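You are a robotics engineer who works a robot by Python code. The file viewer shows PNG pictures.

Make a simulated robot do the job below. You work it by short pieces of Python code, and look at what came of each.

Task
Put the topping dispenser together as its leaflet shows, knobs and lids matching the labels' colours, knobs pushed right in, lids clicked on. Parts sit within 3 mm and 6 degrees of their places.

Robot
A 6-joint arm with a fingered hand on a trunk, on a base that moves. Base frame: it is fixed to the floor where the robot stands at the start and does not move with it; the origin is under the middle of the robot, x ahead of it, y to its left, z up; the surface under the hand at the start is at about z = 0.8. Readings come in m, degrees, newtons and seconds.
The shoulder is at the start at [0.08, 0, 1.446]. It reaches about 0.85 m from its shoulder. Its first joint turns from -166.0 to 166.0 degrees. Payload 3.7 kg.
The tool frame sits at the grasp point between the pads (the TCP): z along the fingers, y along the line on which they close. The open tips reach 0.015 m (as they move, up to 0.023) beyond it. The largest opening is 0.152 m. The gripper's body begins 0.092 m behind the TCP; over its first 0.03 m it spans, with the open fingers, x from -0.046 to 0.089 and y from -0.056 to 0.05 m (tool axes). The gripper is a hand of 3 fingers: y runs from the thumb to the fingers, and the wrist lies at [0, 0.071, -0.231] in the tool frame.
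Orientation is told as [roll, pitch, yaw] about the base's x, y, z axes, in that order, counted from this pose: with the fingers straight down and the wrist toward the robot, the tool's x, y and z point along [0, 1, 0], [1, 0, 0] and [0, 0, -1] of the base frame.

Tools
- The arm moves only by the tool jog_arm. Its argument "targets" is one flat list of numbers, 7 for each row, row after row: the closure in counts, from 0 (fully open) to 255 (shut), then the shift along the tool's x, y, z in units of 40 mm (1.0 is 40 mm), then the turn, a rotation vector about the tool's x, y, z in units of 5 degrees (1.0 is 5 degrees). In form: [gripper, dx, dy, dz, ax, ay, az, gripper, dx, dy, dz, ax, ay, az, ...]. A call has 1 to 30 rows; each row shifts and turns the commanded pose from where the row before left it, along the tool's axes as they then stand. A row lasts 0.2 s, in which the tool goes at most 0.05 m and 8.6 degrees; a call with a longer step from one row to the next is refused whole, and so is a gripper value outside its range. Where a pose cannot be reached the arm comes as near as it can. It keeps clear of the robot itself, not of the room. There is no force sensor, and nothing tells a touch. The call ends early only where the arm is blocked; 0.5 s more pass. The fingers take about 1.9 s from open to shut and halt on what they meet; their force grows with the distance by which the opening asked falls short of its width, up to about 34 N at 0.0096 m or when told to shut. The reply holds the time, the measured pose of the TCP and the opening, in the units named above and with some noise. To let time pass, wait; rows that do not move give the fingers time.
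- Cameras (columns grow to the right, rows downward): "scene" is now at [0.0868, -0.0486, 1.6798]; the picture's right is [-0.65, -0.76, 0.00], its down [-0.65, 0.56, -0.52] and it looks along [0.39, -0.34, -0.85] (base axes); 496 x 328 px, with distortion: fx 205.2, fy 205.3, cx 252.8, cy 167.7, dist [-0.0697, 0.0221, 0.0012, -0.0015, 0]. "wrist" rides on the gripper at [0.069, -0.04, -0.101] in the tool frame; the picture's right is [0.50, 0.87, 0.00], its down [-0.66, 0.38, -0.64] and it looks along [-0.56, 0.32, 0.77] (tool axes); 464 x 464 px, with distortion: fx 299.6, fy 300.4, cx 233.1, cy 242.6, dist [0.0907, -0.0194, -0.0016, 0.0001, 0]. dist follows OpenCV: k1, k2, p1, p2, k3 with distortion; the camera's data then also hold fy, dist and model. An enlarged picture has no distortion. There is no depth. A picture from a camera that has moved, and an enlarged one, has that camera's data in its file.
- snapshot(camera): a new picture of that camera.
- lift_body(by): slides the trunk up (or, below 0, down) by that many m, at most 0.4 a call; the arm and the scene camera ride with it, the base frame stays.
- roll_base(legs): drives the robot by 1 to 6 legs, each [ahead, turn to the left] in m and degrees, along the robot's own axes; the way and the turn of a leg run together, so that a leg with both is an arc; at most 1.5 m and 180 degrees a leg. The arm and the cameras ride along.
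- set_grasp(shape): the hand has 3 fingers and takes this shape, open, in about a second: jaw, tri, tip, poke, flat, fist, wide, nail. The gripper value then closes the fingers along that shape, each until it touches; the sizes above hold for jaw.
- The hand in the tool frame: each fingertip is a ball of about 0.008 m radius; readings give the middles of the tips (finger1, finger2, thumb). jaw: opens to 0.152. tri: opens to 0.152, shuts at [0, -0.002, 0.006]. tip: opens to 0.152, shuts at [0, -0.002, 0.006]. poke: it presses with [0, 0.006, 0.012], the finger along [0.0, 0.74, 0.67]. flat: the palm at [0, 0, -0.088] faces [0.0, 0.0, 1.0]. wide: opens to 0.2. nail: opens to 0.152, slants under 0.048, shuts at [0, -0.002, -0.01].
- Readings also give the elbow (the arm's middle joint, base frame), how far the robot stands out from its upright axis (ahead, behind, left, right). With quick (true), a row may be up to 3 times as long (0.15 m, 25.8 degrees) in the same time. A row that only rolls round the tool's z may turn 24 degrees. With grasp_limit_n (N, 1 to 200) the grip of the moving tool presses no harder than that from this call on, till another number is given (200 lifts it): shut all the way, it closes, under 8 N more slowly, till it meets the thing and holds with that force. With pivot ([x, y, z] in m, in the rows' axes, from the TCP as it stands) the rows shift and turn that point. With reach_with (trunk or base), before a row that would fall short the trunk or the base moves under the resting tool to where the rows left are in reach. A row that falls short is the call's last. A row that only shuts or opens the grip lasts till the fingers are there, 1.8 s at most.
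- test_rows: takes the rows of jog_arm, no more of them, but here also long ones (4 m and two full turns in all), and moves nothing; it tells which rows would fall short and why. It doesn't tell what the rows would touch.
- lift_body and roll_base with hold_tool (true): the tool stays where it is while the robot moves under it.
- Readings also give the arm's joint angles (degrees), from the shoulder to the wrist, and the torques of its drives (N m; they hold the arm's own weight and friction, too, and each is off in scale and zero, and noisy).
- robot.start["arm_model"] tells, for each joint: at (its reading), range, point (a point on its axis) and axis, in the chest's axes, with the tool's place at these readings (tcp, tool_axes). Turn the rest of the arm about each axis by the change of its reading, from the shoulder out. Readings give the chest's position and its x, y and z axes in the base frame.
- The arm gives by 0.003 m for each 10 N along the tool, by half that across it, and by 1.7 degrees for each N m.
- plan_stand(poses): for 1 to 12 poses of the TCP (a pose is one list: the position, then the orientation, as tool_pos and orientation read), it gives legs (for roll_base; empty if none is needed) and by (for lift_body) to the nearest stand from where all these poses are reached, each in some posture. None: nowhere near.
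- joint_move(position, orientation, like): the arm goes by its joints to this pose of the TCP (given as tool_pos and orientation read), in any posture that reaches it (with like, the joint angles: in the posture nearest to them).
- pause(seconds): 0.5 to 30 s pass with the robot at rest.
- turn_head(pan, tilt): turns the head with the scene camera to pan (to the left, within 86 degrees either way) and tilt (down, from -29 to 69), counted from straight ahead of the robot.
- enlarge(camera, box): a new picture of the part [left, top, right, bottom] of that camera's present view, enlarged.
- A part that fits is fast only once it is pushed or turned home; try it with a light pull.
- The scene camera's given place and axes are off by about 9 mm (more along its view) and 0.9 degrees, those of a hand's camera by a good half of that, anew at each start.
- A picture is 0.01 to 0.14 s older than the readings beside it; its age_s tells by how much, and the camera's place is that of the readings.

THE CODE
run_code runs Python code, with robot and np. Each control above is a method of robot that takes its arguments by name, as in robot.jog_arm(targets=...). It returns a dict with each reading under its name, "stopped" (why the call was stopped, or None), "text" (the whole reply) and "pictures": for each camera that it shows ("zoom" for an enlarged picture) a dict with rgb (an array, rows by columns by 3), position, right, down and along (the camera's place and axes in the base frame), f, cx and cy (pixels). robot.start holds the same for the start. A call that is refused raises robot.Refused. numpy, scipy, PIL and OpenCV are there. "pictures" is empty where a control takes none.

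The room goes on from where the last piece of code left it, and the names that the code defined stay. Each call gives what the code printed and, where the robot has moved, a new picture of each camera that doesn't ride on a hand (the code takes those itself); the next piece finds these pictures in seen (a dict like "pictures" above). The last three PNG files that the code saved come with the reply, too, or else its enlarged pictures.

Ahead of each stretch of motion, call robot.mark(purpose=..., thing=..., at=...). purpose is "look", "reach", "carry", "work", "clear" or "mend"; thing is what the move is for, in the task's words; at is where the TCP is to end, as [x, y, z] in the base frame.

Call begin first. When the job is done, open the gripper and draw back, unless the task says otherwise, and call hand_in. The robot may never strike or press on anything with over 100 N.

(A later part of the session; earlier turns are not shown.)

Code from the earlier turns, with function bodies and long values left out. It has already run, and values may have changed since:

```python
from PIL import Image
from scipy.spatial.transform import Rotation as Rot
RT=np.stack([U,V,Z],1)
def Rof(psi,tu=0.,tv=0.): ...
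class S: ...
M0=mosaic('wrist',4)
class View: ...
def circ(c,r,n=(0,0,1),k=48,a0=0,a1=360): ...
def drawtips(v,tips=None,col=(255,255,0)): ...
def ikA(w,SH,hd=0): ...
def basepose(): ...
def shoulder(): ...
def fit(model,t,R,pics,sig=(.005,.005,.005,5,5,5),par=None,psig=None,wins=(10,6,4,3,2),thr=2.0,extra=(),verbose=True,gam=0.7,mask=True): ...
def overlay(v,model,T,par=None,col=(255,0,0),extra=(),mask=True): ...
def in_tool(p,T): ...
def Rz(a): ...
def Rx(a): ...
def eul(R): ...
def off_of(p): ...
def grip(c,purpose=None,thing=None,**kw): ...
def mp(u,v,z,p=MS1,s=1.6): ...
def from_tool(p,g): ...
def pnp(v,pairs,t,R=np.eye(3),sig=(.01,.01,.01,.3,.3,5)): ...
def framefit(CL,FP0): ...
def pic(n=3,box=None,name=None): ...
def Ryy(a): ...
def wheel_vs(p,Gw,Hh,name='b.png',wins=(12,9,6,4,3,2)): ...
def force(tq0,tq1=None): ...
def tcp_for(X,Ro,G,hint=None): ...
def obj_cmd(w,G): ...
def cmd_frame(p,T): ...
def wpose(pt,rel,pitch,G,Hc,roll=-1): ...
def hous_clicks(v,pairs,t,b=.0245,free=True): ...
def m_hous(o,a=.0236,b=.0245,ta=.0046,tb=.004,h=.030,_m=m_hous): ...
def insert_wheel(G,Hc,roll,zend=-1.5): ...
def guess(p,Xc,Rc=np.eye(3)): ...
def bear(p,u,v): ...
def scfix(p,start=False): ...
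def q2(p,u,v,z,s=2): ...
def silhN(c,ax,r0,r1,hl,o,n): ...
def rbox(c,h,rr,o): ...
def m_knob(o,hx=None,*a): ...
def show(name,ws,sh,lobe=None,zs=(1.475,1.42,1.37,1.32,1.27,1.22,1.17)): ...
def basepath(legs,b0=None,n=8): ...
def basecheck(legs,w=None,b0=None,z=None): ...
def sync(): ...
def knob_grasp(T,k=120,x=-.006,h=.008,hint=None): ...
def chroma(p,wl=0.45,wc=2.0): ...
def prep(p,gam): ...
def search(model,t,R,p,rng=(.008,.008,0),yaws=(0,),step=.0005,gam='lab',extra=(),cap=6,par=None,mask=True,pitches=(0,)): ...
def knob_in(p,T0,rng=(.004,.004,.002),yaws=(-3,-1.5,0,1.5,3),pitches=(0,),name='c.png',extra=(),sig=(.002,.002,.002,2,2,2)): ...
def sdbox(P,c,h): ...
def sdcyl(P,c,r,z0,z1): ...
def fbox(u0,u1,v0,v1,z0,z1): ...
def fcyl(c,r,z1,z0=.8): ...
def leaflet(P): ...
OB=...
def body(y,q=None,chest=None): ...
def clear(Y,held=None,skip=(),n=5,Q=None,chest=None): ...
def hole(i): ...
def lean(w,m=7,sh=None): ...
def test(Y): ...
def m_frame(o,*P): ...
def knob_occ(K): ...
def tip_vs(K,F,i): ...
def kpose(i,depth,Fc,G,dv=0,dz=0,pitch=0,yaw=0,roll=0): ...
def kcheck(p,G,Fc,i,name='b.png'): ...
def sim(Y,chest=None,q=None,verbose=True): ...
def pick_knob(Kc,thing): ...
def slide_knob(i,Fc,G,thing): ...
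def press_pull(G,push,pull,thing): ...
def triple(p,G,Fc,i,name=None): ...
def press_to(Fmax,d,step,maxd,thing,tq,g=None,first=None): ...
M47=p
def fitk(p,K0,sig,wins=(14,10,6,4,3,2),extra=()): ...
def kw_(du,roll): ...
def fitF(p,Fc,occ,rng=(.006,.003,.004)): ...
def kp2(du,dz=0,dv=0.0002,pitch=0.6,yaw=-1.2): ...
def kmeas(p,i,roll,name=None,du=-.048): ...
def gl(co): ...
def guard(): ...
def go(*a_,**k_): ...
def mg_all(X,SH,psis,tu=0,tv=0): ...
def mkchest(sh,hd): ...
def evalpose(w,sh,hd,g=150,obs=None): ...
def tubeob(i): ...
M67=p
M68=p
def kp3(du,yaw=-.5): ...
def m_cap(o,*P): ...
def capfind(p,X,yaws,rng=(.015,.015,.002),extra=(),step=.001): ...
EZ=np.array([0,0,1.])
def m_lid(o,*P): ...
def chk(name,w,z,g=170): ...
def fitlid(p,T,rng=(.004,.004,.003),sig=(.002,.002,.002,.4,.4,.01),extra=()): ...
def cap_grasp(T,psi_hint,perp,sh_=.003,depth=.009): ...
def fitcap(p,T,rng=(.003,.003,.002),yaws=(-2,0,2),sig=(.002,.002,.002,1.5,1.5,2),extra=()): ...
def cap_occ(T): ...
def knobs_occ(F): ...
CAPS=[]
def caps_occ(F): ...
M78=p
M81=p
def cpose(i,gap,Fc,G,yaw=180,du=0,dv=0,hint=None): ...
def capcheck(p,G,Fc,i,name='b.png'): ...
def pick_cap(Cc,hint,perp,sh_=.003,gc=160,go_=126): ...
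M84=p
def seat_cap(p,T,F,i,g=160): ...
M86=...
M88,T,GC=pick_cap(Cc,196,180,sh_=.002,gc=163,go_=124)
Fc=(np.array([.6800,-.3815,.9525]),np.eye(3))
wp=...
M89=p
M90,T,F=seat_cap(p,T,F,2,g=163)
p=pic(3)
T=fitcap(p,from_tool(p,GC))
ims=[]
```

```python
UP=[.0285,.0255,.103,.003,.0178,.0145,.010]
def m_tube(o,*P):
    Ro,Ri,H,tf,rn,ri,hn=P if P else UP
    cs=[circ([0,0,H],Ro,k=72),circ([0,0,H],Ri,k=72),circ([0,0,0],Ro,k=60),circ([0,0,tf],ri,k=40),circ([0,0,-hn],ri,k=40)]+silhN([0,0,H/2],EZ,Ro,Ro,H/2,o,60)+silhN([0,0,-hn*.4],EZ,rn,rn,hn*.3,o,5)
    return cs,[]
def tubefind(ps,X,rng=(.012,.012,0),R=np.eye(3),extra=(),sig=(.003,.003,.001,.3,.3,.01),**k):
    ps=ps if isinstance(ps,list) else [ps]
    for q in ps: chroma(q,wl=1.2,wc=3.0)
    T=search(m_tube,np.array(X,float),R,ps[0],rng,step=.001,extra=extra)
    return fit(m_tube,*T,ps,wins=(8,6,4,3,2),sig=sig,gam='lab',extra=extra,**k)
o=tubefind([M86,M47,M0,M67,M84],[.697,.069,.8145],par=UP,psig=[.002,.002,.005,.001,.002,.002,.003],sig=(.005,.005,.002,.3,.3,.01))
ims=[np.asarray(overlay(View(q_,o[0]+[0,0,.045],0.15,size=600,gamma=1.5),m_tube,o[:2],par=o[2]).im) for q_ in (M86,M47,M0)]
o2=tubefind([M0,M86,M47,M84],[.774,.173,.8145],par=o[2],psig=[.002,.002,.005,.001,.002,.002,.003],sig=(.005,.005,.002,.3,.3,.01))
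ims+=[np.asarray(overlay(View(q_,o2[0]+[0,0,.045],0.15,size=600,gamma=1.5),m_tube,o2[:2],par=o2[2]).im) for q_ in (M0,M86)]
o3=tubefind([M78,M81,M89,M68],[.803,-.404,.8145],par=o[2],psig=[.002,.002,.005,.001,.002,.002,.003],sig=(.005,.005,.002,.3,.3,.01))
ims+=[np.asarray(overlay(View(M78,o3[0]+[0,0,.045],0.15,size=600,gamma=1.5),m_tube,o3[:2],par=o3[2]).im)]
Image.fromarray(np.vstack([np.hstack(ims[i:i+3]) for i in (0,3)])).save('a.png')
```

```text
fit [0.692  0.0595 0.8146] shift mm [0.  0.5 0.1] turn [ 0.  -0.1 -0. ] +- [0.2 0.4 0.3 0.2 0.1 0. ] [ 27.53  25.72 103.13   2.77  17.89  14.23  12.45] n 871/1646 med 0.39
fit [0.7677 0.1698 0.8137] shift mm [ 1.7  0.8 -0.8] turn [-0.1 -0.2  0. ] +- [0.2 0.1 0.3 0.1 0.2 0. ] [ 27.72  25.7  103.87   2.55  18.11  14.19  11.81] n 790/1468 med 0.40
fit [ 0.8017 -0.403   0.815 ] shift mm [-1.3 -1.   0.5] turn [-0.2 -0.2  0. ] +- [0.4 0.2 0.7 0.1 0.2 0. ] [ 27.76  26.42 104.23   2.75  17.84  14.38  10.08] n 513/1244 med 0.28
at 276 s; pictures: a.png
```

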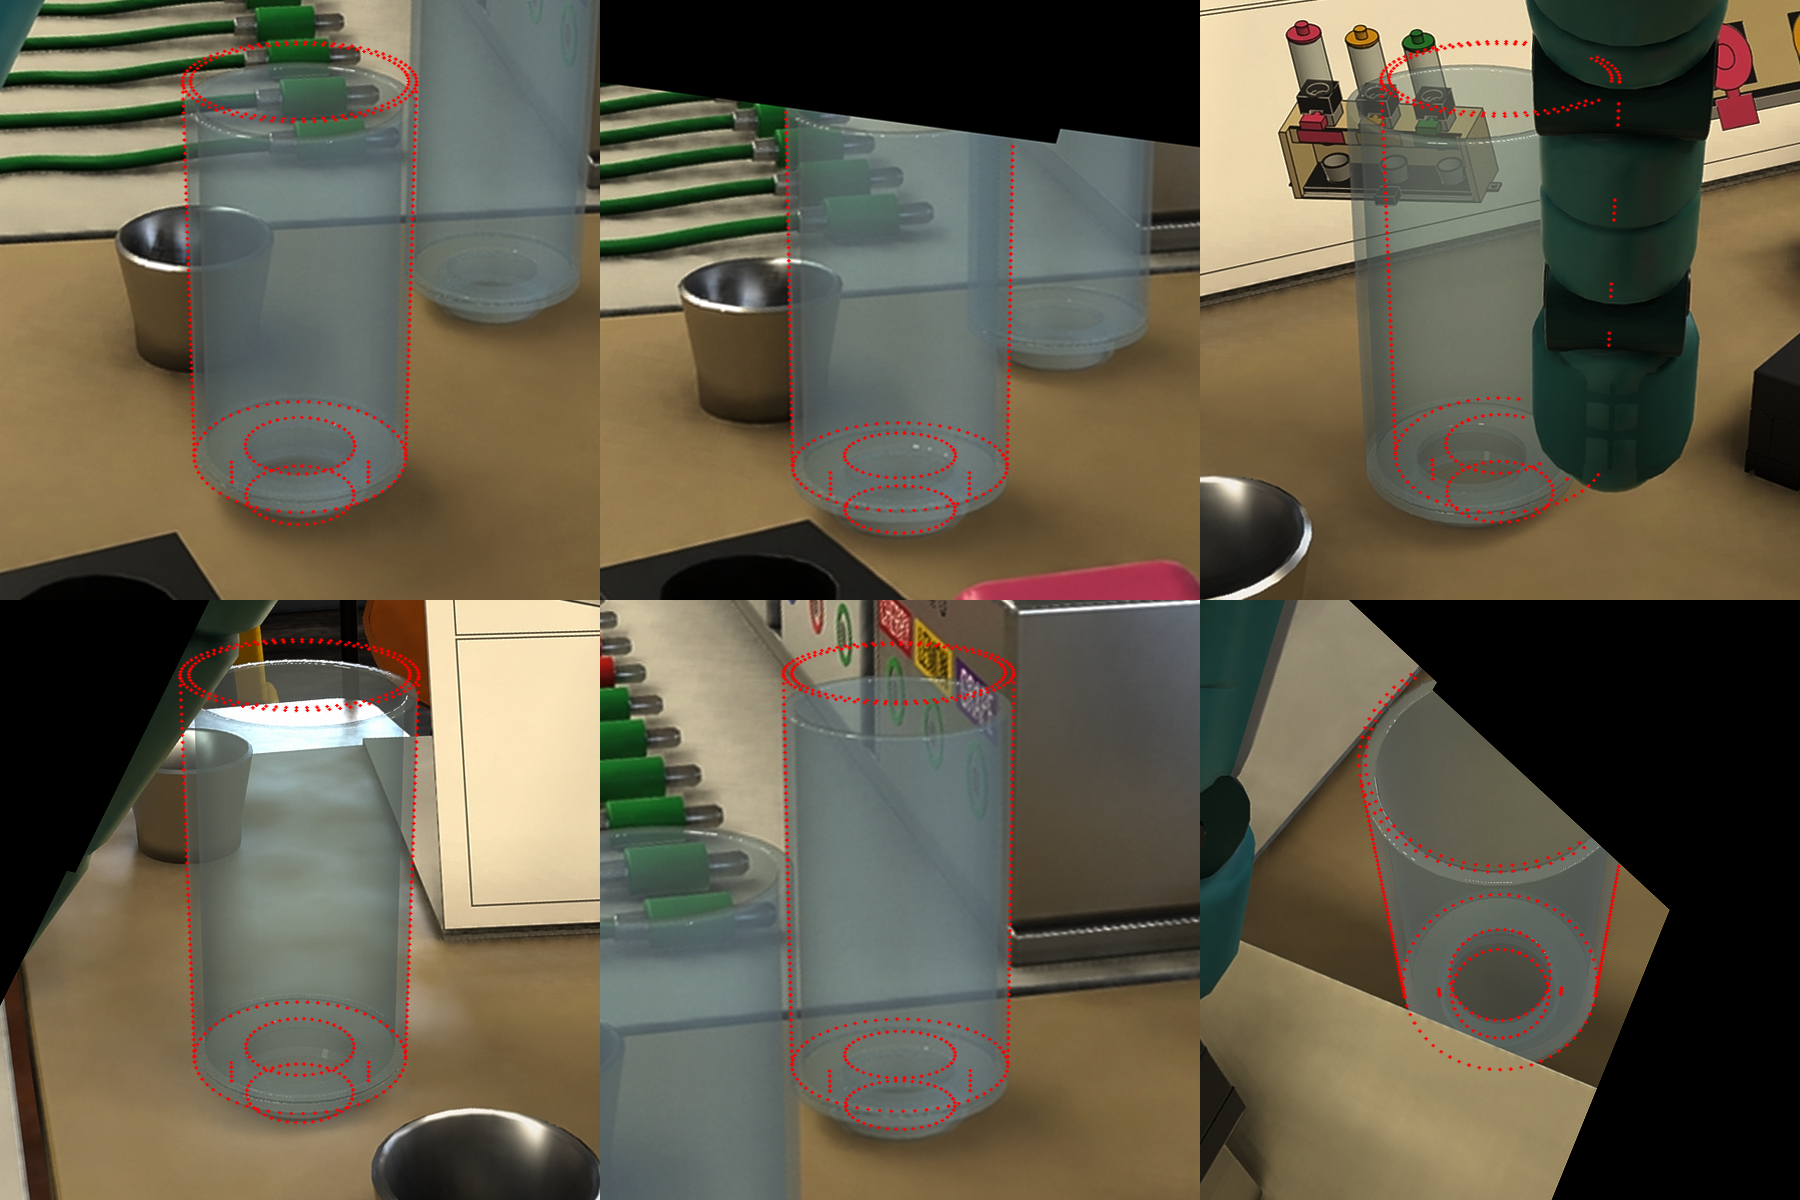

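```python
UP=[.0283,.0255,.099,.003,.0178,.0145,.008]
kw_=dict(psig=[.001,.001,.003,.001,.001,.001,.002],sig=(.004,.004,.002,.3,.3,.01))
o=tubefind([M86,M0,M47,M67,M84],[.699,.067,.812],par=UP,rng=(.004,.003,.002),**kw_)
ims=[np.asarray(overlay(View(q_,o[0]+[0,0,.045],0.15,size=600,gamma=1.5),m_tube,o[:2],par=o[2]).im) for q_ in (M86,M47,M0)]
o2=tubefind([M0,M86,M47,M84],[.769,.171,.812],par=UP,rng=(.003,.003,.002),**kw_)
ims+=[np.asarray(overlay(View(q_,o2[0]+[0,0,.045],0.15,size=600,gamma=1.5),m_tube,o2[:2],par=o2[2]).im) for q_ in (M0,M86)]
o3=tubefind([M78,M81,M89,M68],[.803,-.403,.812],par=UP,rng=(.003,.003,.002),**kw_)
ims+=[np.asarray(overlay(View(M78,o3[0]+[0,0,.045],0.15,size=600,gamma=1.5),m_tube,o3[:2],par=o3[2]).im)]
Image.fromarray(np.vstack([np.hstack(ims[i:i+3]) for i in (0,3)])).save('a.png')
```

```text
fit [0.6934 0.0672 0.8098] shift mm [-1.6 -1.8 -0.2] turn [-0.2 -0.   0. ] +- [0.1 0.2 0.3 0.1 0.1 0. ] [ 28.04  25.97 100.96   3.22  18.06  14.56   9.64] n 989/1667 med 0.53
fit [0.7702 0.1692 0.8119] shift mm [-0.8  0.2 -1.1] turn [-0.   0.1  0. ] +- [0.2 0.1 0.2 0.1 0.2 0. ] [27.9  25.14 99.87  2.71 17.79 14.5  10.18] n 904/1472 med 0.32
fit [ 0.8032 -0.4024  0.8122] shift mm [ 0.2 -0.4 -0.8] turn [-0.3 -0.2 -0. ] +- [0.3 0.2 0.6 0.1 0.1 0. ] [28.13 25.21 99.76  2.44 17.96 14.55  6.24] n 638/1271 med 0.27
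at 276 s; pictures: a.png
```

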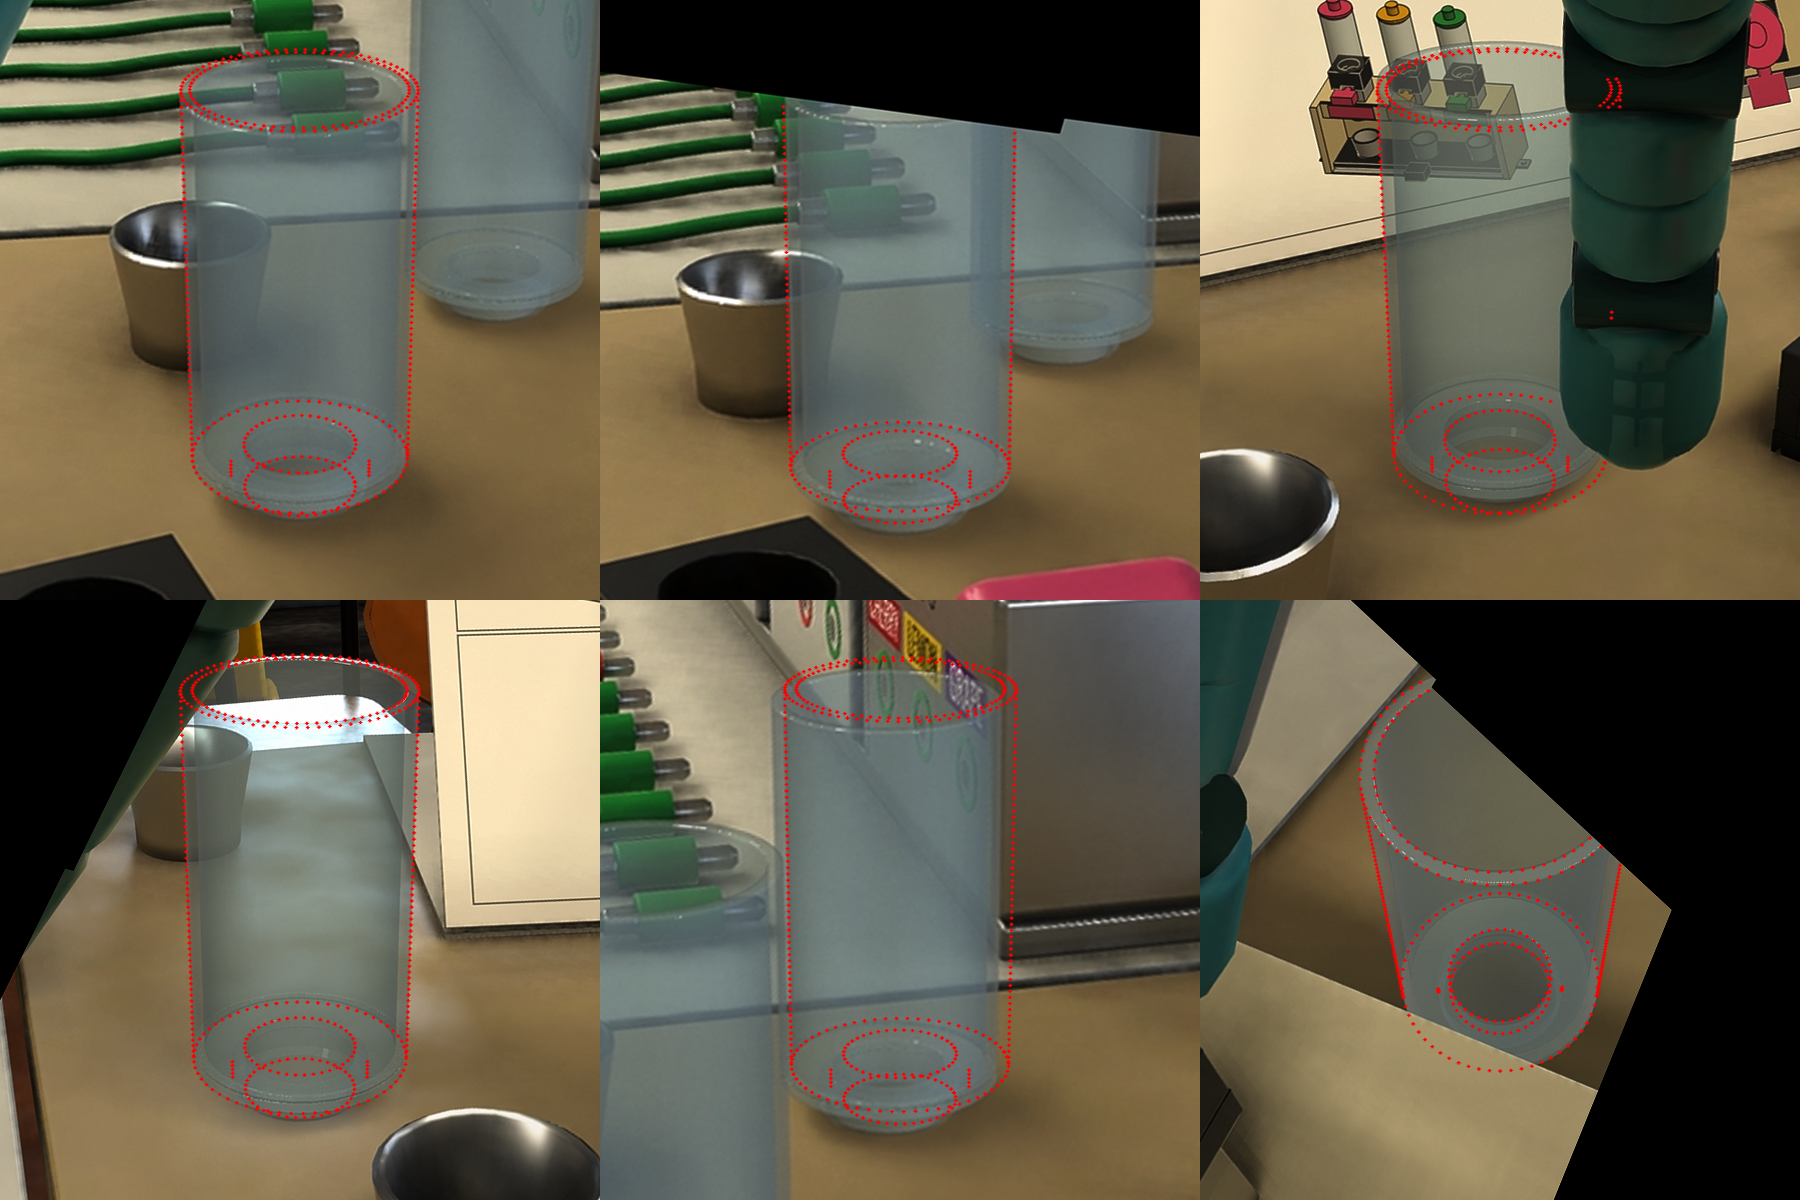

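```python
del kw_
UP=[.0282,.0252,.099,.0027,.0179,.0145,.009]
TR=np.array([.803,-.4025,.813]);TM=np.array([.695,.068,.813]);TL=np.array([.769,.172,.813])
OB['tubeR']=fcyl(TR[:2],.0285,.912);OB['tubeM']=fcyl(TM[:2],.0285,.912);OB['tubeL']=fcyl(TL[:2],.0285,.912)
def clr(ws,g,skip=(),held=None,n=5):
    ws=[np.array(w_,float) for w_ in ws];r_=[ikA(w_,shoulder()[None],basepose()[2]) for w_ in ws]
    print('margins',[round(float(x[1][0])) for x in r_],end=' ');clear(np.array([np.r_[w_,g] for w_ in ws]),Q=np.array([x[0][0] for x in r_]),skip=skip,held=held,n=n)
for ps_ in (150,158,165):
    for z in (.905,.90):
        print(ps_,z,end=' ');clr([np.r_[TR[:2],z+dz,ps_,0,0] for dz in (.04,0)],135,skip=('tubeR',),n=4)
for ps_ in (120,128,135): clr([[.6817,-.4872,z,ps_,0,0] for z in (1.095,1.07)],160,n=2)
```

```text
150 0.905 margins [22, 25] clear: ['back/finger -0@1', 'top/finger -0@1', 'c2/finger 26@1', 'c1/finger 29@1']
150 0.9 margins [22, 26] clear: ['back/finger -2@1', 'top/finger -2@1', 'c2/finger 26@1', 'c1/finger 29@1']
158 0.905 margins [12, 14] clear: ['back/finger 4@1', 'top/finger 4@1', 'c2/finger 28@1', 'h2/finger 31@1']
158 0.9 margins [12, 14] clear: ['back/finger 1@1', 'top/finger 1@1', 'c2/finger 28@1', 'h2/finger 31@1']
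165 0.905 margins [3, 4] clear: ['back/finger 9@1', 'top/finger 9@1', 'c2/finger 32@1', 'h2/finger 35@1']
165 0.9 margins [3, 4] clear: ['back/finger 6@1', 'top/finger 6@1', 'c2/finger 32@1', 'h2/finger 35@1']
margins [9, 14] clear: ['c2/finger 78@1', 'c1/finger 89@1']
margins [12, 17] clear: ['c2/finger 78@1', 'c1/finger 88@1']
margins [10, 12] clear: ['c2/finger 78@1', 'c1/finger 87@1']
at 276 s; pictures: none, as the robot has not moved
```

```python
w=S.w.copy()
wp=[np.r_[w+[0,0,.03,0,0,0],128,.025],np.r_[0.74,-0.45,1.012,122,0,0,130,.04],np.r_[TR[0]+.002,TR[1]-.005,.985,155,0,0,134,.035],np.r_[TR[0]-.001,TR[1],.942,161,0,0,134,.02]]
Y=go(wp,'reach','tube',dry=True);clear(Y,skip=('c2',),n=6)
go(wp,'reach','tube')
p=pic(3);M92=p
o=tubefind(p,TR,rng=(.005,.005,.003),sig=(.003,.003,.002,.4,.4,.01),par=UP,psig=[.0002,.0005,.002,.001,.001,.0005,.002])
drawtips(overlay(View(p,o[0]+[0,0,.06],0.16,size=1100,gamma=1.3),m_tube,o[:2],par=o[2])).save('b.png')
```

```text
rows 15 ikerr 0.0000 margins [135.  76.  43. 125.  15.   8.] maxstep [1. 1. 3. 4. 4. 5.] elbow minz 1.14 qend [ -29.   18.   81.  -10.  -61. -164.]
elbow x min 0.168
clear: ['h2/finger 3@0', 'k2/finger 7@0', 'tubeR/finger 19@15', 'back/finger 21@15', 'top/finger 21@15', 'c1/finger 32@9']
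rows 15 ikerr 0.0000 margins [135.  76.  43. 125.  15.   8.] maxstep [1. 1. 3. 4. 4. 5.] elbow minz 1.14 qend [ -29.   18.   81.  -10.  -61. -164.]
elbow x min 0.168
cmd [  0.802   -0.4025   0.942  161.       0.       0.    ] meas-cmd mm/deg [ 2.   0.4  0.1 -0.1 -0.3 -0.1] width 0.0732 q [ -29.2   18.8   81.3  -10.6  -61.6 -163.7] 
tips [[0.0392, 0.0219, 0.006], [-0.0392, 0.0216, 0.0061], [-0.0002, -0.0456, 0.0053]] chest [ 0.2651 -0.3003  1.4744] tq [-0.16, 9.89, 1.91, 5.87, -0.49, 1.04, 0.06] out [0.584, 0.268, 0.304, 0.304]
fit [ 0.8017 -0.4022  0.8118] shift mm [ 0.7 -0.7 -0.2] turn [-0.1 -0.3 -0. ] +- [0.1 0.4 1.2 0.1 0.1 0. ] [ 28.15  25.18 100.22   2.59  17.9   14.57   8.47] n 344/419 med 0.21
at 279 s; pictures: scene, b.png
```

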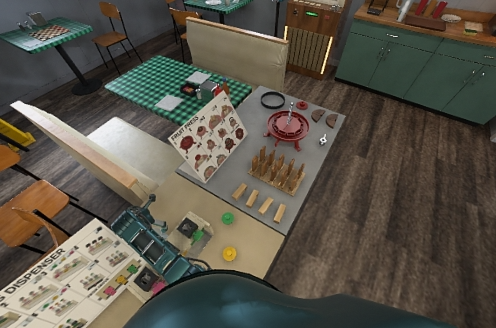

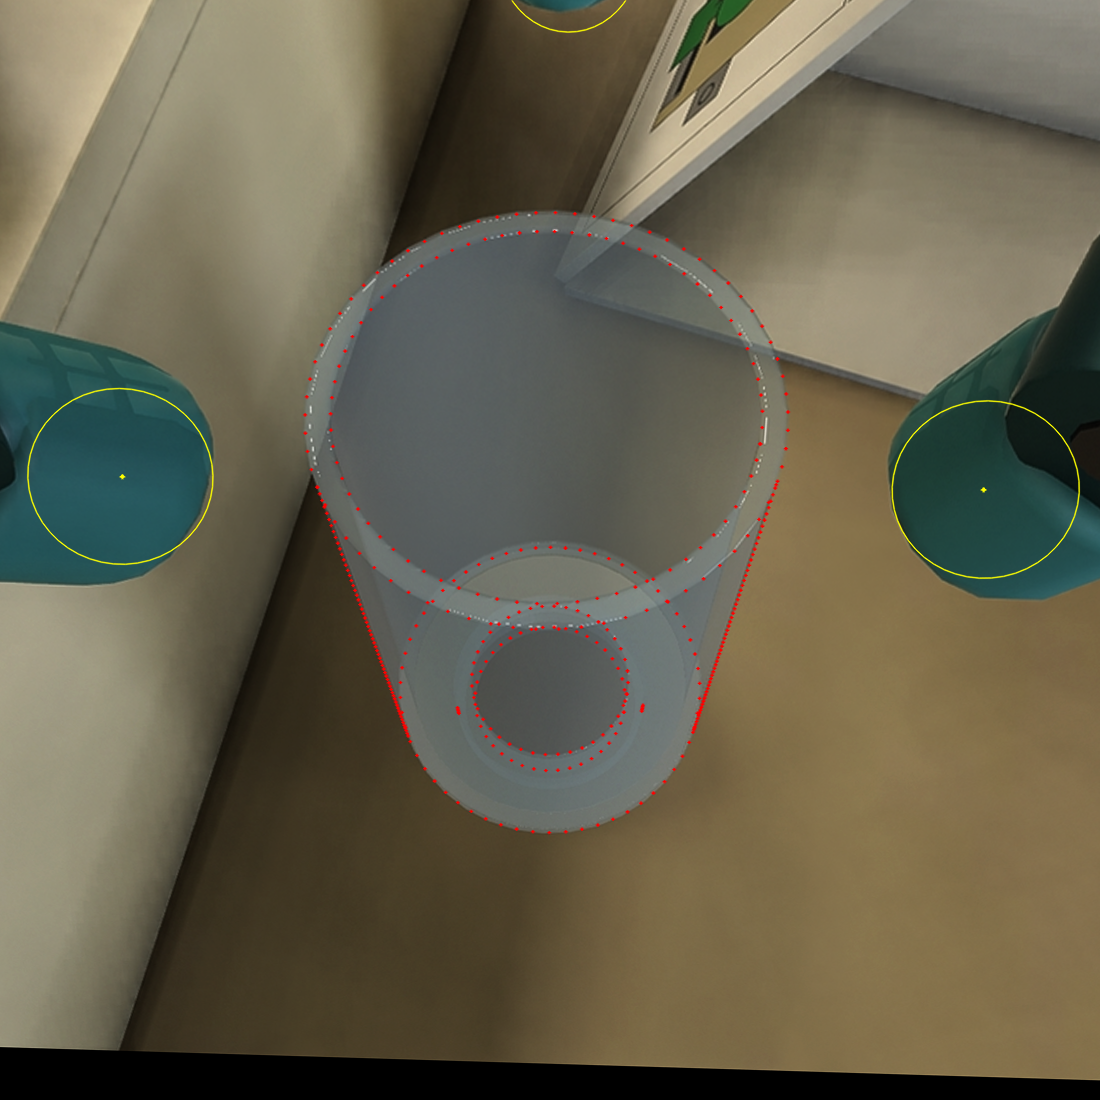

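```python
UP=[.02815,.0252,.100,.0026,.0179,.0146,.0085]
def fittube(p,T,rng=(.003,.003,.002),sig=(.002,.002,.002,1,1,.01),extra=()):
    chroma(p,wl=1.2,wc=3.0);T=search(m_tube,T[0],T[1],p,rng,step=.0007,extra=extra)
    return fit(m_tube,*T,p,wins=(7,5,4,3,2),sig=sig,gam='lab',extra=extra)
def top_of(T): return T[0]+T[1][:,2]*UP[2]
Tc=cmd_frame(p,o[:2]);g=np.r_[top_of(Tc)-[0,0,.0085],161,0,0];print(g)
tq=S.r['joint torques']
go([np.r_[g+[0,0,.018,0,0,0],136,.014],np.r_[g,140,.01]],'reach','tube',blend=.5);print(force(tq))
a=pic(2,box=[70,20,430,400]);T=fittube(a,guess(a,*Tc),sig=(.002,.002,.002,.3,.3,.01));Gt=in_tool(a,T);d=top_of(Gt);print('top in tool',d)
if np.hypot(*d[:2])<.002:
    grip(175,grasp_limit_n=10)
    p=pic(3,box=[70,20,430,400]);M93=p;T=fittube(p,T);GT=in_tool(p,T);print('top in tool',top_of(GT),GT[0],eul(T[1]))
    drawtips(overlay(View(p,T[0]+[0,0,.06],0.15,size=1000,gamma=1.3),m_tube,T)).save('b.png')
```

```text
[  0.8013  -0.4015   0.9019 161.       0.       0.    ]
rows 5 ikerr 0.0000 margins [135.  84.  67. 153.  55.   8.] maxstep [0. 0. 2. 0. 3. 1.] elbow minz 1.16 qend [ -29.   19.   73.  -11.  -53. -162.]
elbow x min 0.203
cmd [  0.8013  -0.4015   0.9019 161.       0.       0.    ] meas-cmd mm/deg [ 2.6  3.5 -0.4 -0.1 -0.3 -0.1] width 0.0678 q [ -29.6   19.    71.8  -12.1  -52.7 -161. ] 
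tips [[0.0366, 0.0215, 0.0061], [-0.0372, 0.0205, 0.0061], [-0.0005, -0.0437, 0.0063]] chest [ 0.265  -0.3003  1.4744] tq [0.03, 10.28, 1.35, 6.74, -0.44, 1.08, -0.01] out [0.582, 0.268, 0.304, 0.304]
[ 0.9  0.2 -2.6]
fit [ 0.8019 -0.4027  0.8107] shift mm [ 0.2 -0.5  0.6] turn [-0.1 -0.  -0. ] +- [0.1 0.1 0.2 0.1 0.1 0. ]  n 322/411 med 0.28
top in tool [ 0.0021  0.0001 -0.0105]
at 281 s; pictures: scene, 1152_zoom.png, 1153_zoom.png, 1154_zoom.png
```

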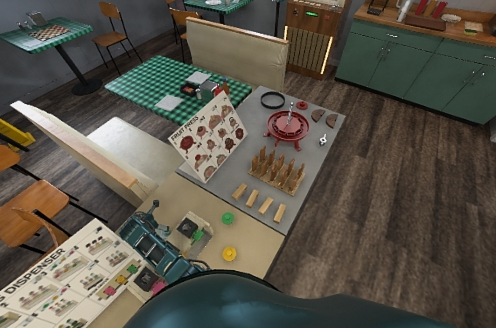

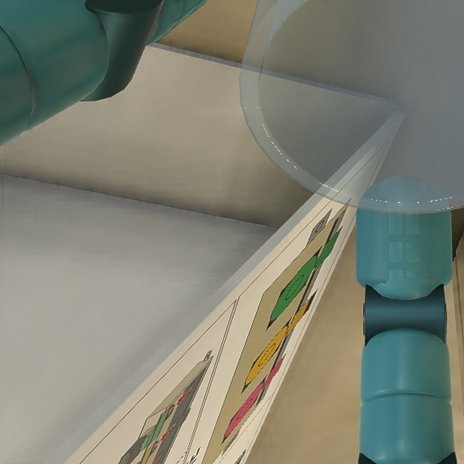

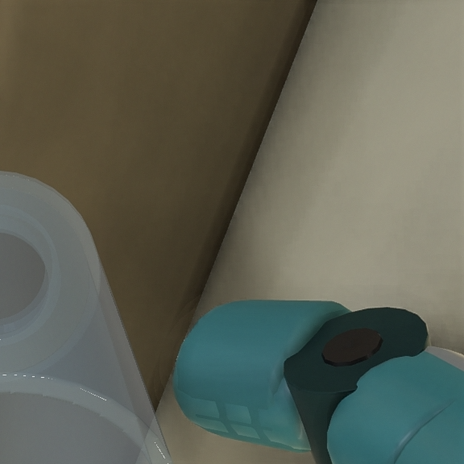

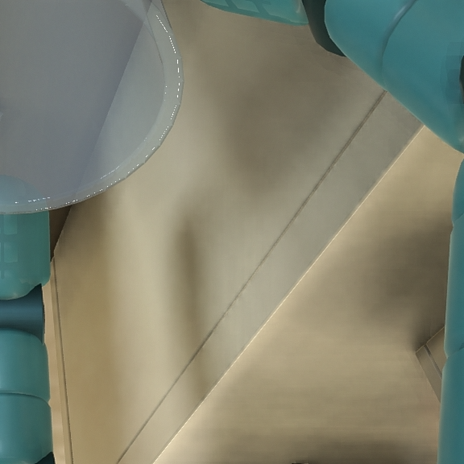

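```python
grip(175,grasp_limit_n=10)
p=pic(3,box=[70,20,430,400]);M93=p;T=fittube(p,T);GT=in_tool(p,T);print('top in tool',top_of(GT),GT[0],eul(T[1]))
drawtips(overlay(View(p,T[0]+[0,0,.06],0.15,size=1000,gamma=1.3),m_tube,T)).save('b.png')
```

```text
cmd [  0.8013  -0.4015   0.9019 161.       0.       0.    ] meas-cmd mm/deg [ 2.8  3.6 -0.5 -0.1 -0.2 -0.2] width 0.0512 q [ -29.6   19.    71.9  -12.1  -52.6 -161. ] 
tips [[0.0306, 0.0176, 0.0062], [-0.0286, 0.0171, 0.0049], [-0.0004, -0.0338, 0.0057]] chest [ 0.2653 -0.3003  1.4744] tq [0.35, 9.71, 1.79, 6.2, -0.44, 1.16, 0.0] out [0.582, 0.268, 0.304, 0.304]
fit [ 0.8013 -0.401   0.8119] shift mm [-0.3 -0.9 -0.3] turn [-0.7  0.3 -0. ] +- [0.1 0.1 0.2 0.1 0.1 0. ]  n 266/376 med 0.30
top in tool [-0.0006  0.0013 -0.0119] [0.0008 0.0006 0.0881] [-1.0116  0.0696  0.0637]
at 282 s; pictures: scene, b.png
```

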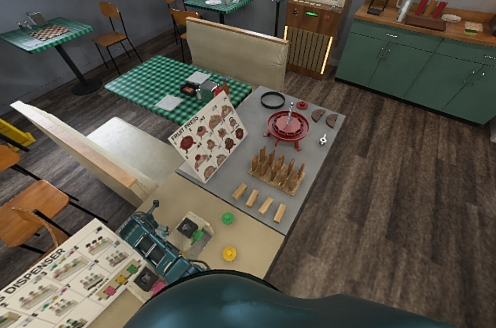

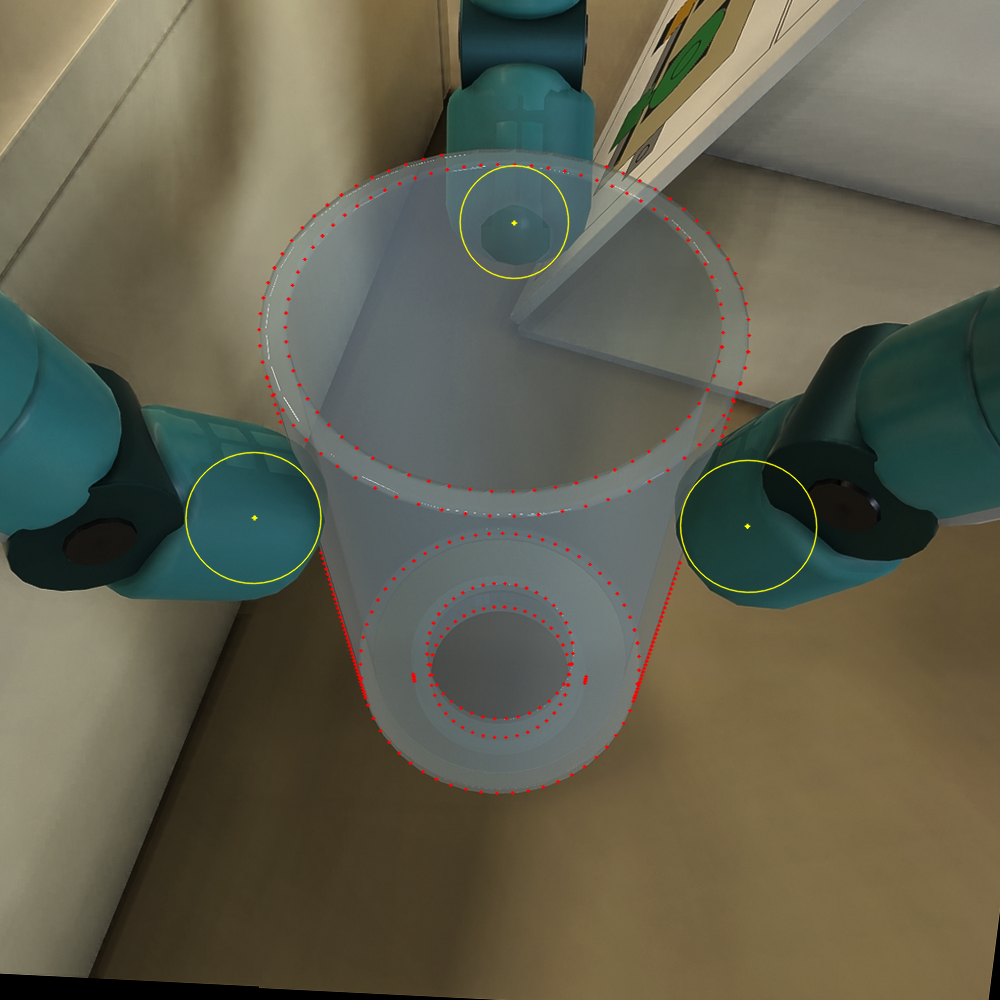

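```python
def upright(X,G,psi,tu=0,tv=0,Rt=np.eye(3)):
    """TCP pose that holds the thing's z axis along Rt's z with its origin at X, the hand about as given"""
    Rh=RT.T@Rof(psi,tu,tv);Ro=Rh@G[1];ax=np.cross(Ro[:,2],Rt[:,2]);s_=np.linalg.norm(ax)
    Ro=Rot.from_rotvec(ax/max(s_,1e-9)*np.arcsin(min(1,s_))).as_matrix()@Ro
    return tcp_for(X,Ro,G,psi)
HT=[(.02*np.cos(a_),.02*np.sin(a_),z_,.009) for a_ in np.radians(np.arange(0,360,45)) for z_ in (.008,.03,.055,.09)]+[(.012*np.cos(a_),.012*np.sin(a_),-.003,.006) for a_ in np.radians(np.arange(0,360,45))]
CC={i_:np.array([.6795,-.3825+.105*(1-i_),.9772]) for i_ in range(3)}
wt=upright(CC[2]+[0,0,.015],GT,128);print(wt)
w=S.w.copy()
wp=[np.r_[w+[0,0,.05,0,0,0],175,.03],np.r_[0.80,-0.41,1.05,152,0,0,175,.045],np.r_[0.765,-0.44,1.097,140,0,0,175,.04],np.r_[wt+[.006,.004,.014,1,0,0],175,.03],np.r_[wt,175,.008]]
Y=go(wp,'carry','tube',dry=True);clear(Y,held=(GT,HT),skip=('tubeR','table'),n=8)
```

```text
[  0.6799  -0.4887   1.0803 128.       0.3406   0.7962]
rows 13 ikerr 0.0000 margins [135.  79.  24. 142.  13.   9.] maxstep [3. 3. 7. 3. 9. 2.] elbow minz 1.15 qend [ -17.   13.  123.  -21. -100. -155.]
elbow x min 0.184
clear: ['c2/held 6@13', 'back/finger 7@0', 'top/finger 7@0', 'h2/held 21@13', 'back/held 29@4', 'top/held 29@4', 'c2/finger 31@2', 'k2/held 34@13']
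at 282 s; pictures: none, as the robot has not moved
```

```python
go(wp,'carry','tube')
p=pic(4,box=[60,20,440,400]);M94=p
T=fittube(p,from_tool(p,GT),rng=(.002,.002,.001))
def tube_occ(T): return [('cyl',T[0]+T[1][:,2]*.0,T[1][:,2],.0,.0)]
Cp=fitcap(p,guess(p,CC[2]),rng=(.005,.005,.003),yaws=(-1,0,1),sig=(.002,.002,.002,.3,.3,1))
print('seat - cap top',((T[0]-Cp[0])*1e3).round(1),eul(Cp[1].T@T[1]))
overlay(overlay(View(p,T[0],0.12,size=1000,gamma=.8),m_tube,T),m_cap,Cp,col=(0,0,255)).save('b.png')
View(p,T[0],0.12,size=1000,gamma=.8).save('a.png')
```

```text
rows 13 ikerr 0.0000 margins [135.  79.  24. 142.  13.   9.] maxstep [3. 3. 7. 3. 9. 2.] elbow minz 1.15 qend [ -17.   13.  123.  -21. -100. -155.]
elbow x min 0.184
cmd [  0.6799  -0.4887   1.0803 128.       0.3406   0.7962] meas-cmd mm/deg [ 4.7 -0.1 -1.6 -0.  -0.1 -0.3] width 0.051 q [ -17.6   13.   122.2  -21.9 -100.3 -154.9] 
tips [[0.0306, 0.0176, 0.0062], [-0.0288, 0.0164, 0.0057], [-0.0004, -0.0338, 0.0057]] chest [ 0.2652 -0.3004  1.4744] tq [0.47, 7.31, 1.49, 6.1, -0.5, 1.0, -0.06] out [0.526, 0.268, 0.304, 0.304]
fit [ 0.6814 -0.4906  0.9924] shift mm [-0.6 -1.1 -0.4] turn [-0.7  0.4 -0. ] +- [0.1 0.1 0.1 0.1 0.  0. ]  n 258/378 med 0.35
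fit [ 0.6815 -0.4874  0.9783] shift mm [-0.2 -0.4  1.1] turn [ 0.2 -0.   0.1] +- [0.1 0.1 0.3 0.1 0.2 0.1]  n 303/377 med 0.21
seat - cap top [-0.1 -3.1 14.1] [ -0.9974  -0.0969 -32.9295]
at 285 s; pictures: scene, b.png, a.png
```

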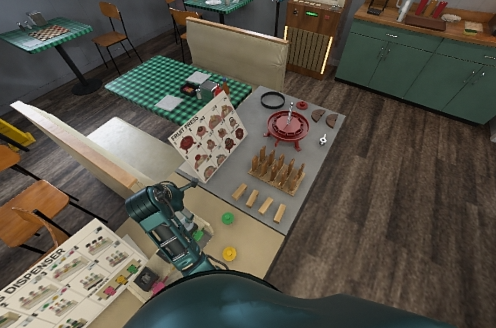

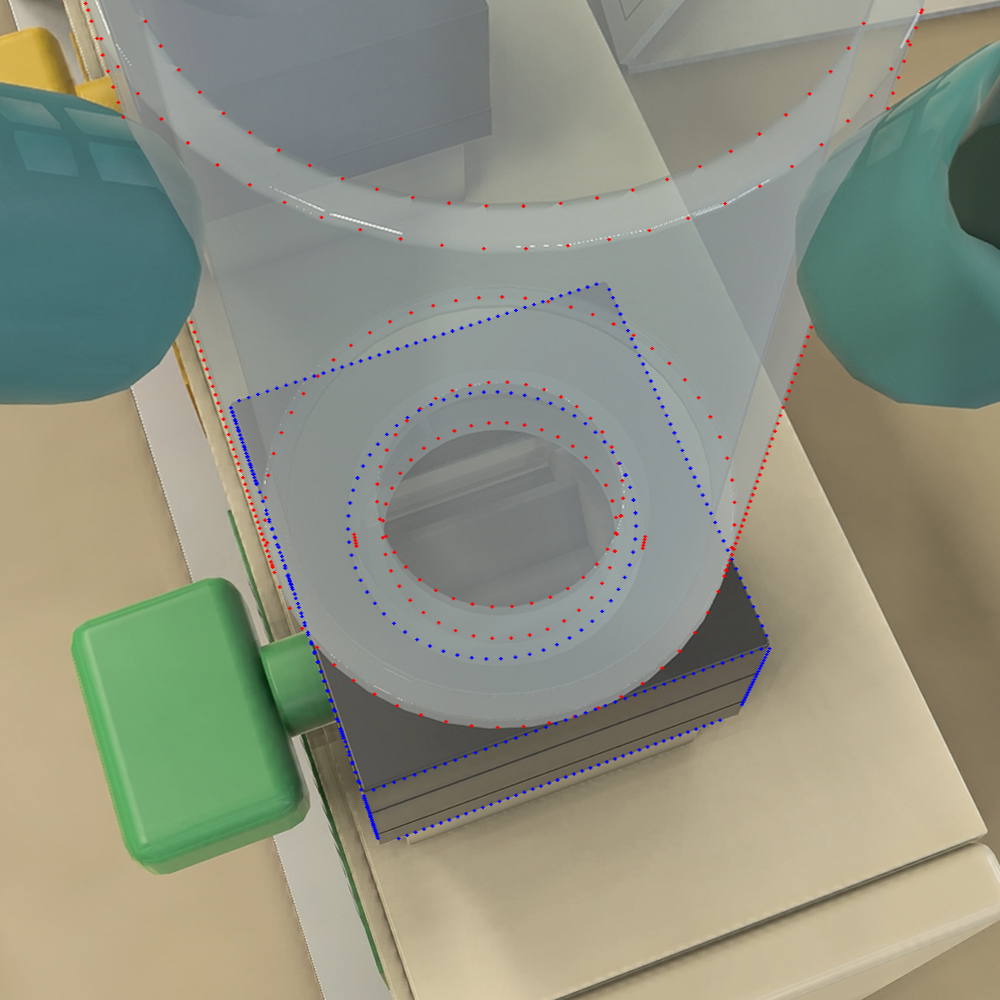

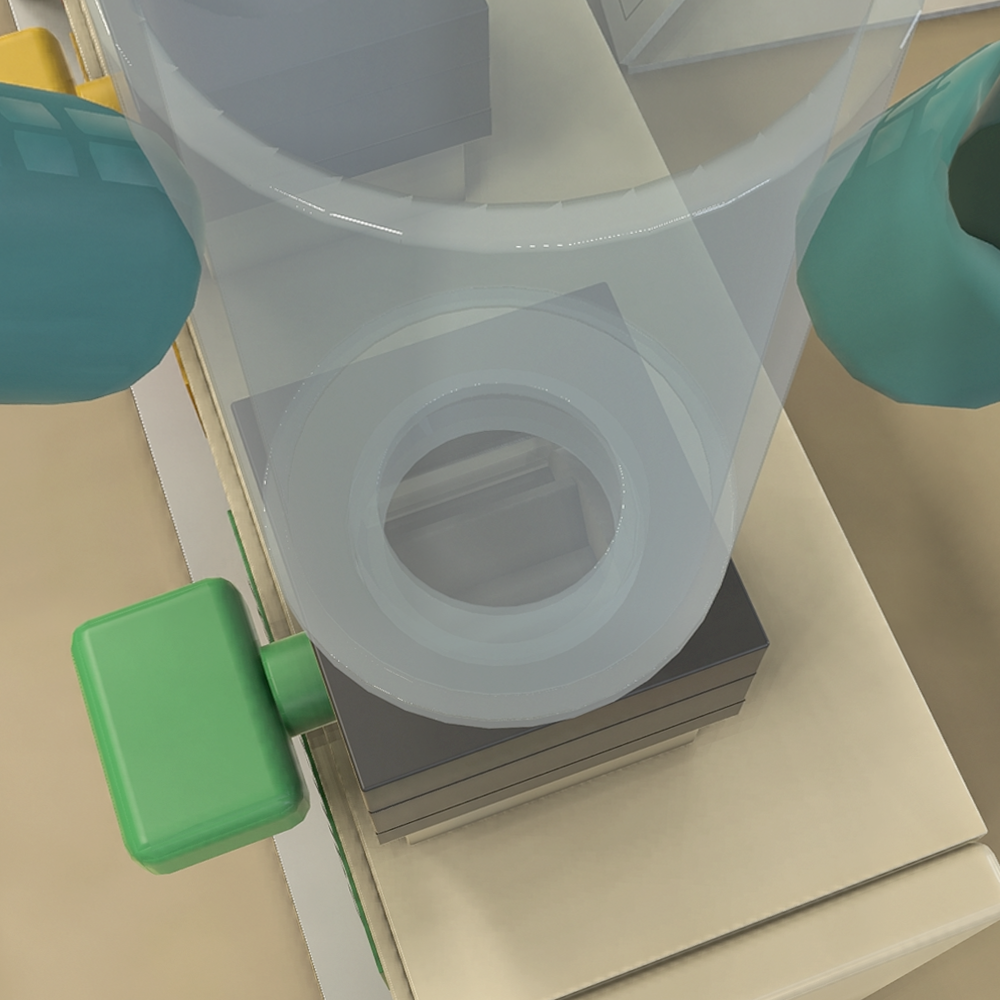

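```python
UP[6]=.0105
def tubecheck(p,G,Cc,name='b.png'):
    T=fittube(p,from_tool(p,G),rng=(.002,.002,.001))
    Cp=fitcap(p,guess(p,Cc),rng=(.004,.004,.003),yaws=(-1,0,1),sig=(.002,.002,.002,.3,.3,1))
    Rr=Cp[1].T@T[1];print('seat - cap top',((T[0]-Cp[0])*1e3).round(1),'lean',np.degrees(Rr[:2,2]).round(1),'top in tool',top_of(in_tool(p,T)))
    overlay(overlay(View(p,T[0],0.12,size=900,gamma=.8),m_tube,T),m_cap,Cp,col=(0,0,255)).save(name);return T,Cp
GT=in_tool(p,T);Cq=cmd_frame(p,Cp);print(Cq[0],eul(Cq[1]))
go([np.r_[upright(Cq[0]+[0,-.0008,.0125],GT,128),175,.002]],'carry','tube',wmax=.6)
p=pic(3,box=[60,20,440,400]);M95=p
T,Cp=tubecheck(p,GT,Cq[0])
```

```text
[ 0.6792 -0.4853  0.9781] [ 0.1779 -0.0211  0.1244]
rows 4 ikerr 0.0000 margins [147.  78.  24. 143.  15.  17.] maxstep [0. 0. 0. 0. 0. 0.] elbow minz 1.15 qend [ -17.   12.  123.  -21. -100. -155.]
elbow x min 0.182
cmd [  0.6794  -0.4874   1.0787 128.       0.7789   1.5091] meas-cmd mm/deg [ 3.4  1.1 -1.1  0.1  0.  -0.1] width 0.0507 q [ -17.1   12.5  122.6  -20.6 -100.1 -154.4] 
tips [[0.0306, 0.0176, 0.0062], [-0.0288, 0.0164, 0.0057], [-0.0004, -0.0338, 0.0057]] chest [ 0.2651 -0.3005  1.4744] tq [0.49, 7.99, 1.79, 5.45, -0.52, 1.03, 0.03] out [0.524, 0.268, 0.304, 0.304]
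fit [ 0.6815 -0.4855  0.9901] shift mm [-0.1  0.   0.3] turn [ 0.1 -0.   0. ] +- [0.1 0.1 0.1 0.1 0.1 0. ]  n 323/374 med 0.26
fit [ 0.6815 -0.4861  0.9777] shift mm [-0.2 -0.1  0.3] turn [ 0.  -0.1  0. ] +- [0.1 0.1 0.3 0.2 0.2 0.1]  n 297/377 med 0.17
seat - cap top [ 0.1  0.7 12.4] lean [ 0.  -0.1] top in tool [-0.0009  0.0013 -0.0119]
at 286 s; pictures: scene, b.png
```

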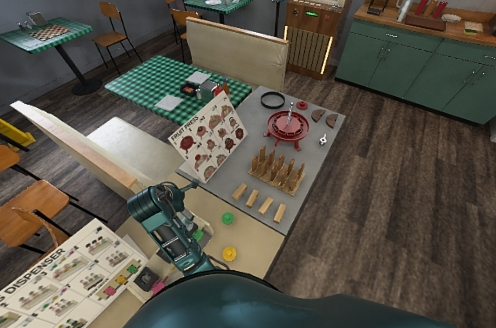

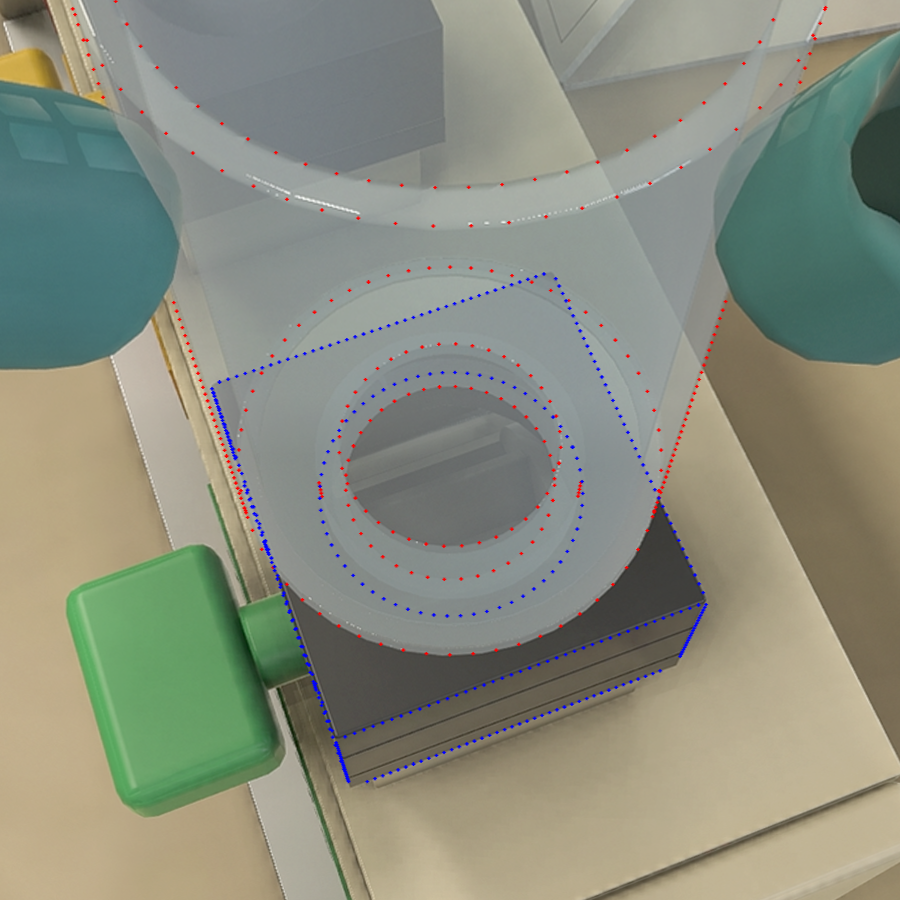

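```python
tq=S.r['joint torques'];w=S.w.copy()
go([np.r_[w+[0,-.0004,-.006,0,0,0],175,.003],np.r_[w+[0,-.0004,-.014,0,0,0],175,.003]],'carry','tube',blend=.3);print(force(tq))
p=pic(3,box=[60,20,440,400]);M96=p
T,Cp=tubecheck(p,GT,Cq[0])
```

```text
rows 6 ikerr 0.0000 margins [147.  77.  24. 143.  15.  17.] maxstep [0. 0. 0. 0. 1. 0.] elbow minz 1.15 qend [ -17.   11.  122.  -20.  -97. -154.]
elbow x min 0.174
cmd [  0.6794  -0.4878   1.0647 128.       0.7789   1.5091] meas-cmd mm/deg [ 1.7  1.2 -0.3  0.1  0.1 -0.2] width 0.0507 q [ -17.1   10.9  121.5  -20.5  -97.3 -153.3] 
tips [[0.0289, 0.0175, 0.0063], [-0.0288, 0.0164, 0.0057], [0.0002, -0.0315, 0.0059]] chest [ 0.2651 -0.3003  1.4744] tq [0.04, 6.18, 1.58, 5.43, -0.51, 0.72, -0.01] out [0.523, 0.268, 0.304, 0.304]
[ 1.4 -1.   1.1]
fit [ 0.6812 -0.486   0.9764] shift mm [ 0.5 -0.3  0.5] turn [-0.1 -0.4 -0. ] +- [0.1 0.1 0.1 0.1 0.1 0. ]  n 304/373 med 0.32
fit [ 0.682  -0.4867  0.9772] shift mm [-0.2 -0.1  0.4] turn [-0. -0.  0.] +- [0.1 0.1 0.3 0.2 0.2 0.1]  n 298/377 med 0.23
seat - cap top [-0.8  0.6 -0.8] lean [-0.3  0.1] top in tool [-0.0009  0.0014 -0.012 ]
at 288 s; pictures: scene, b.png
```

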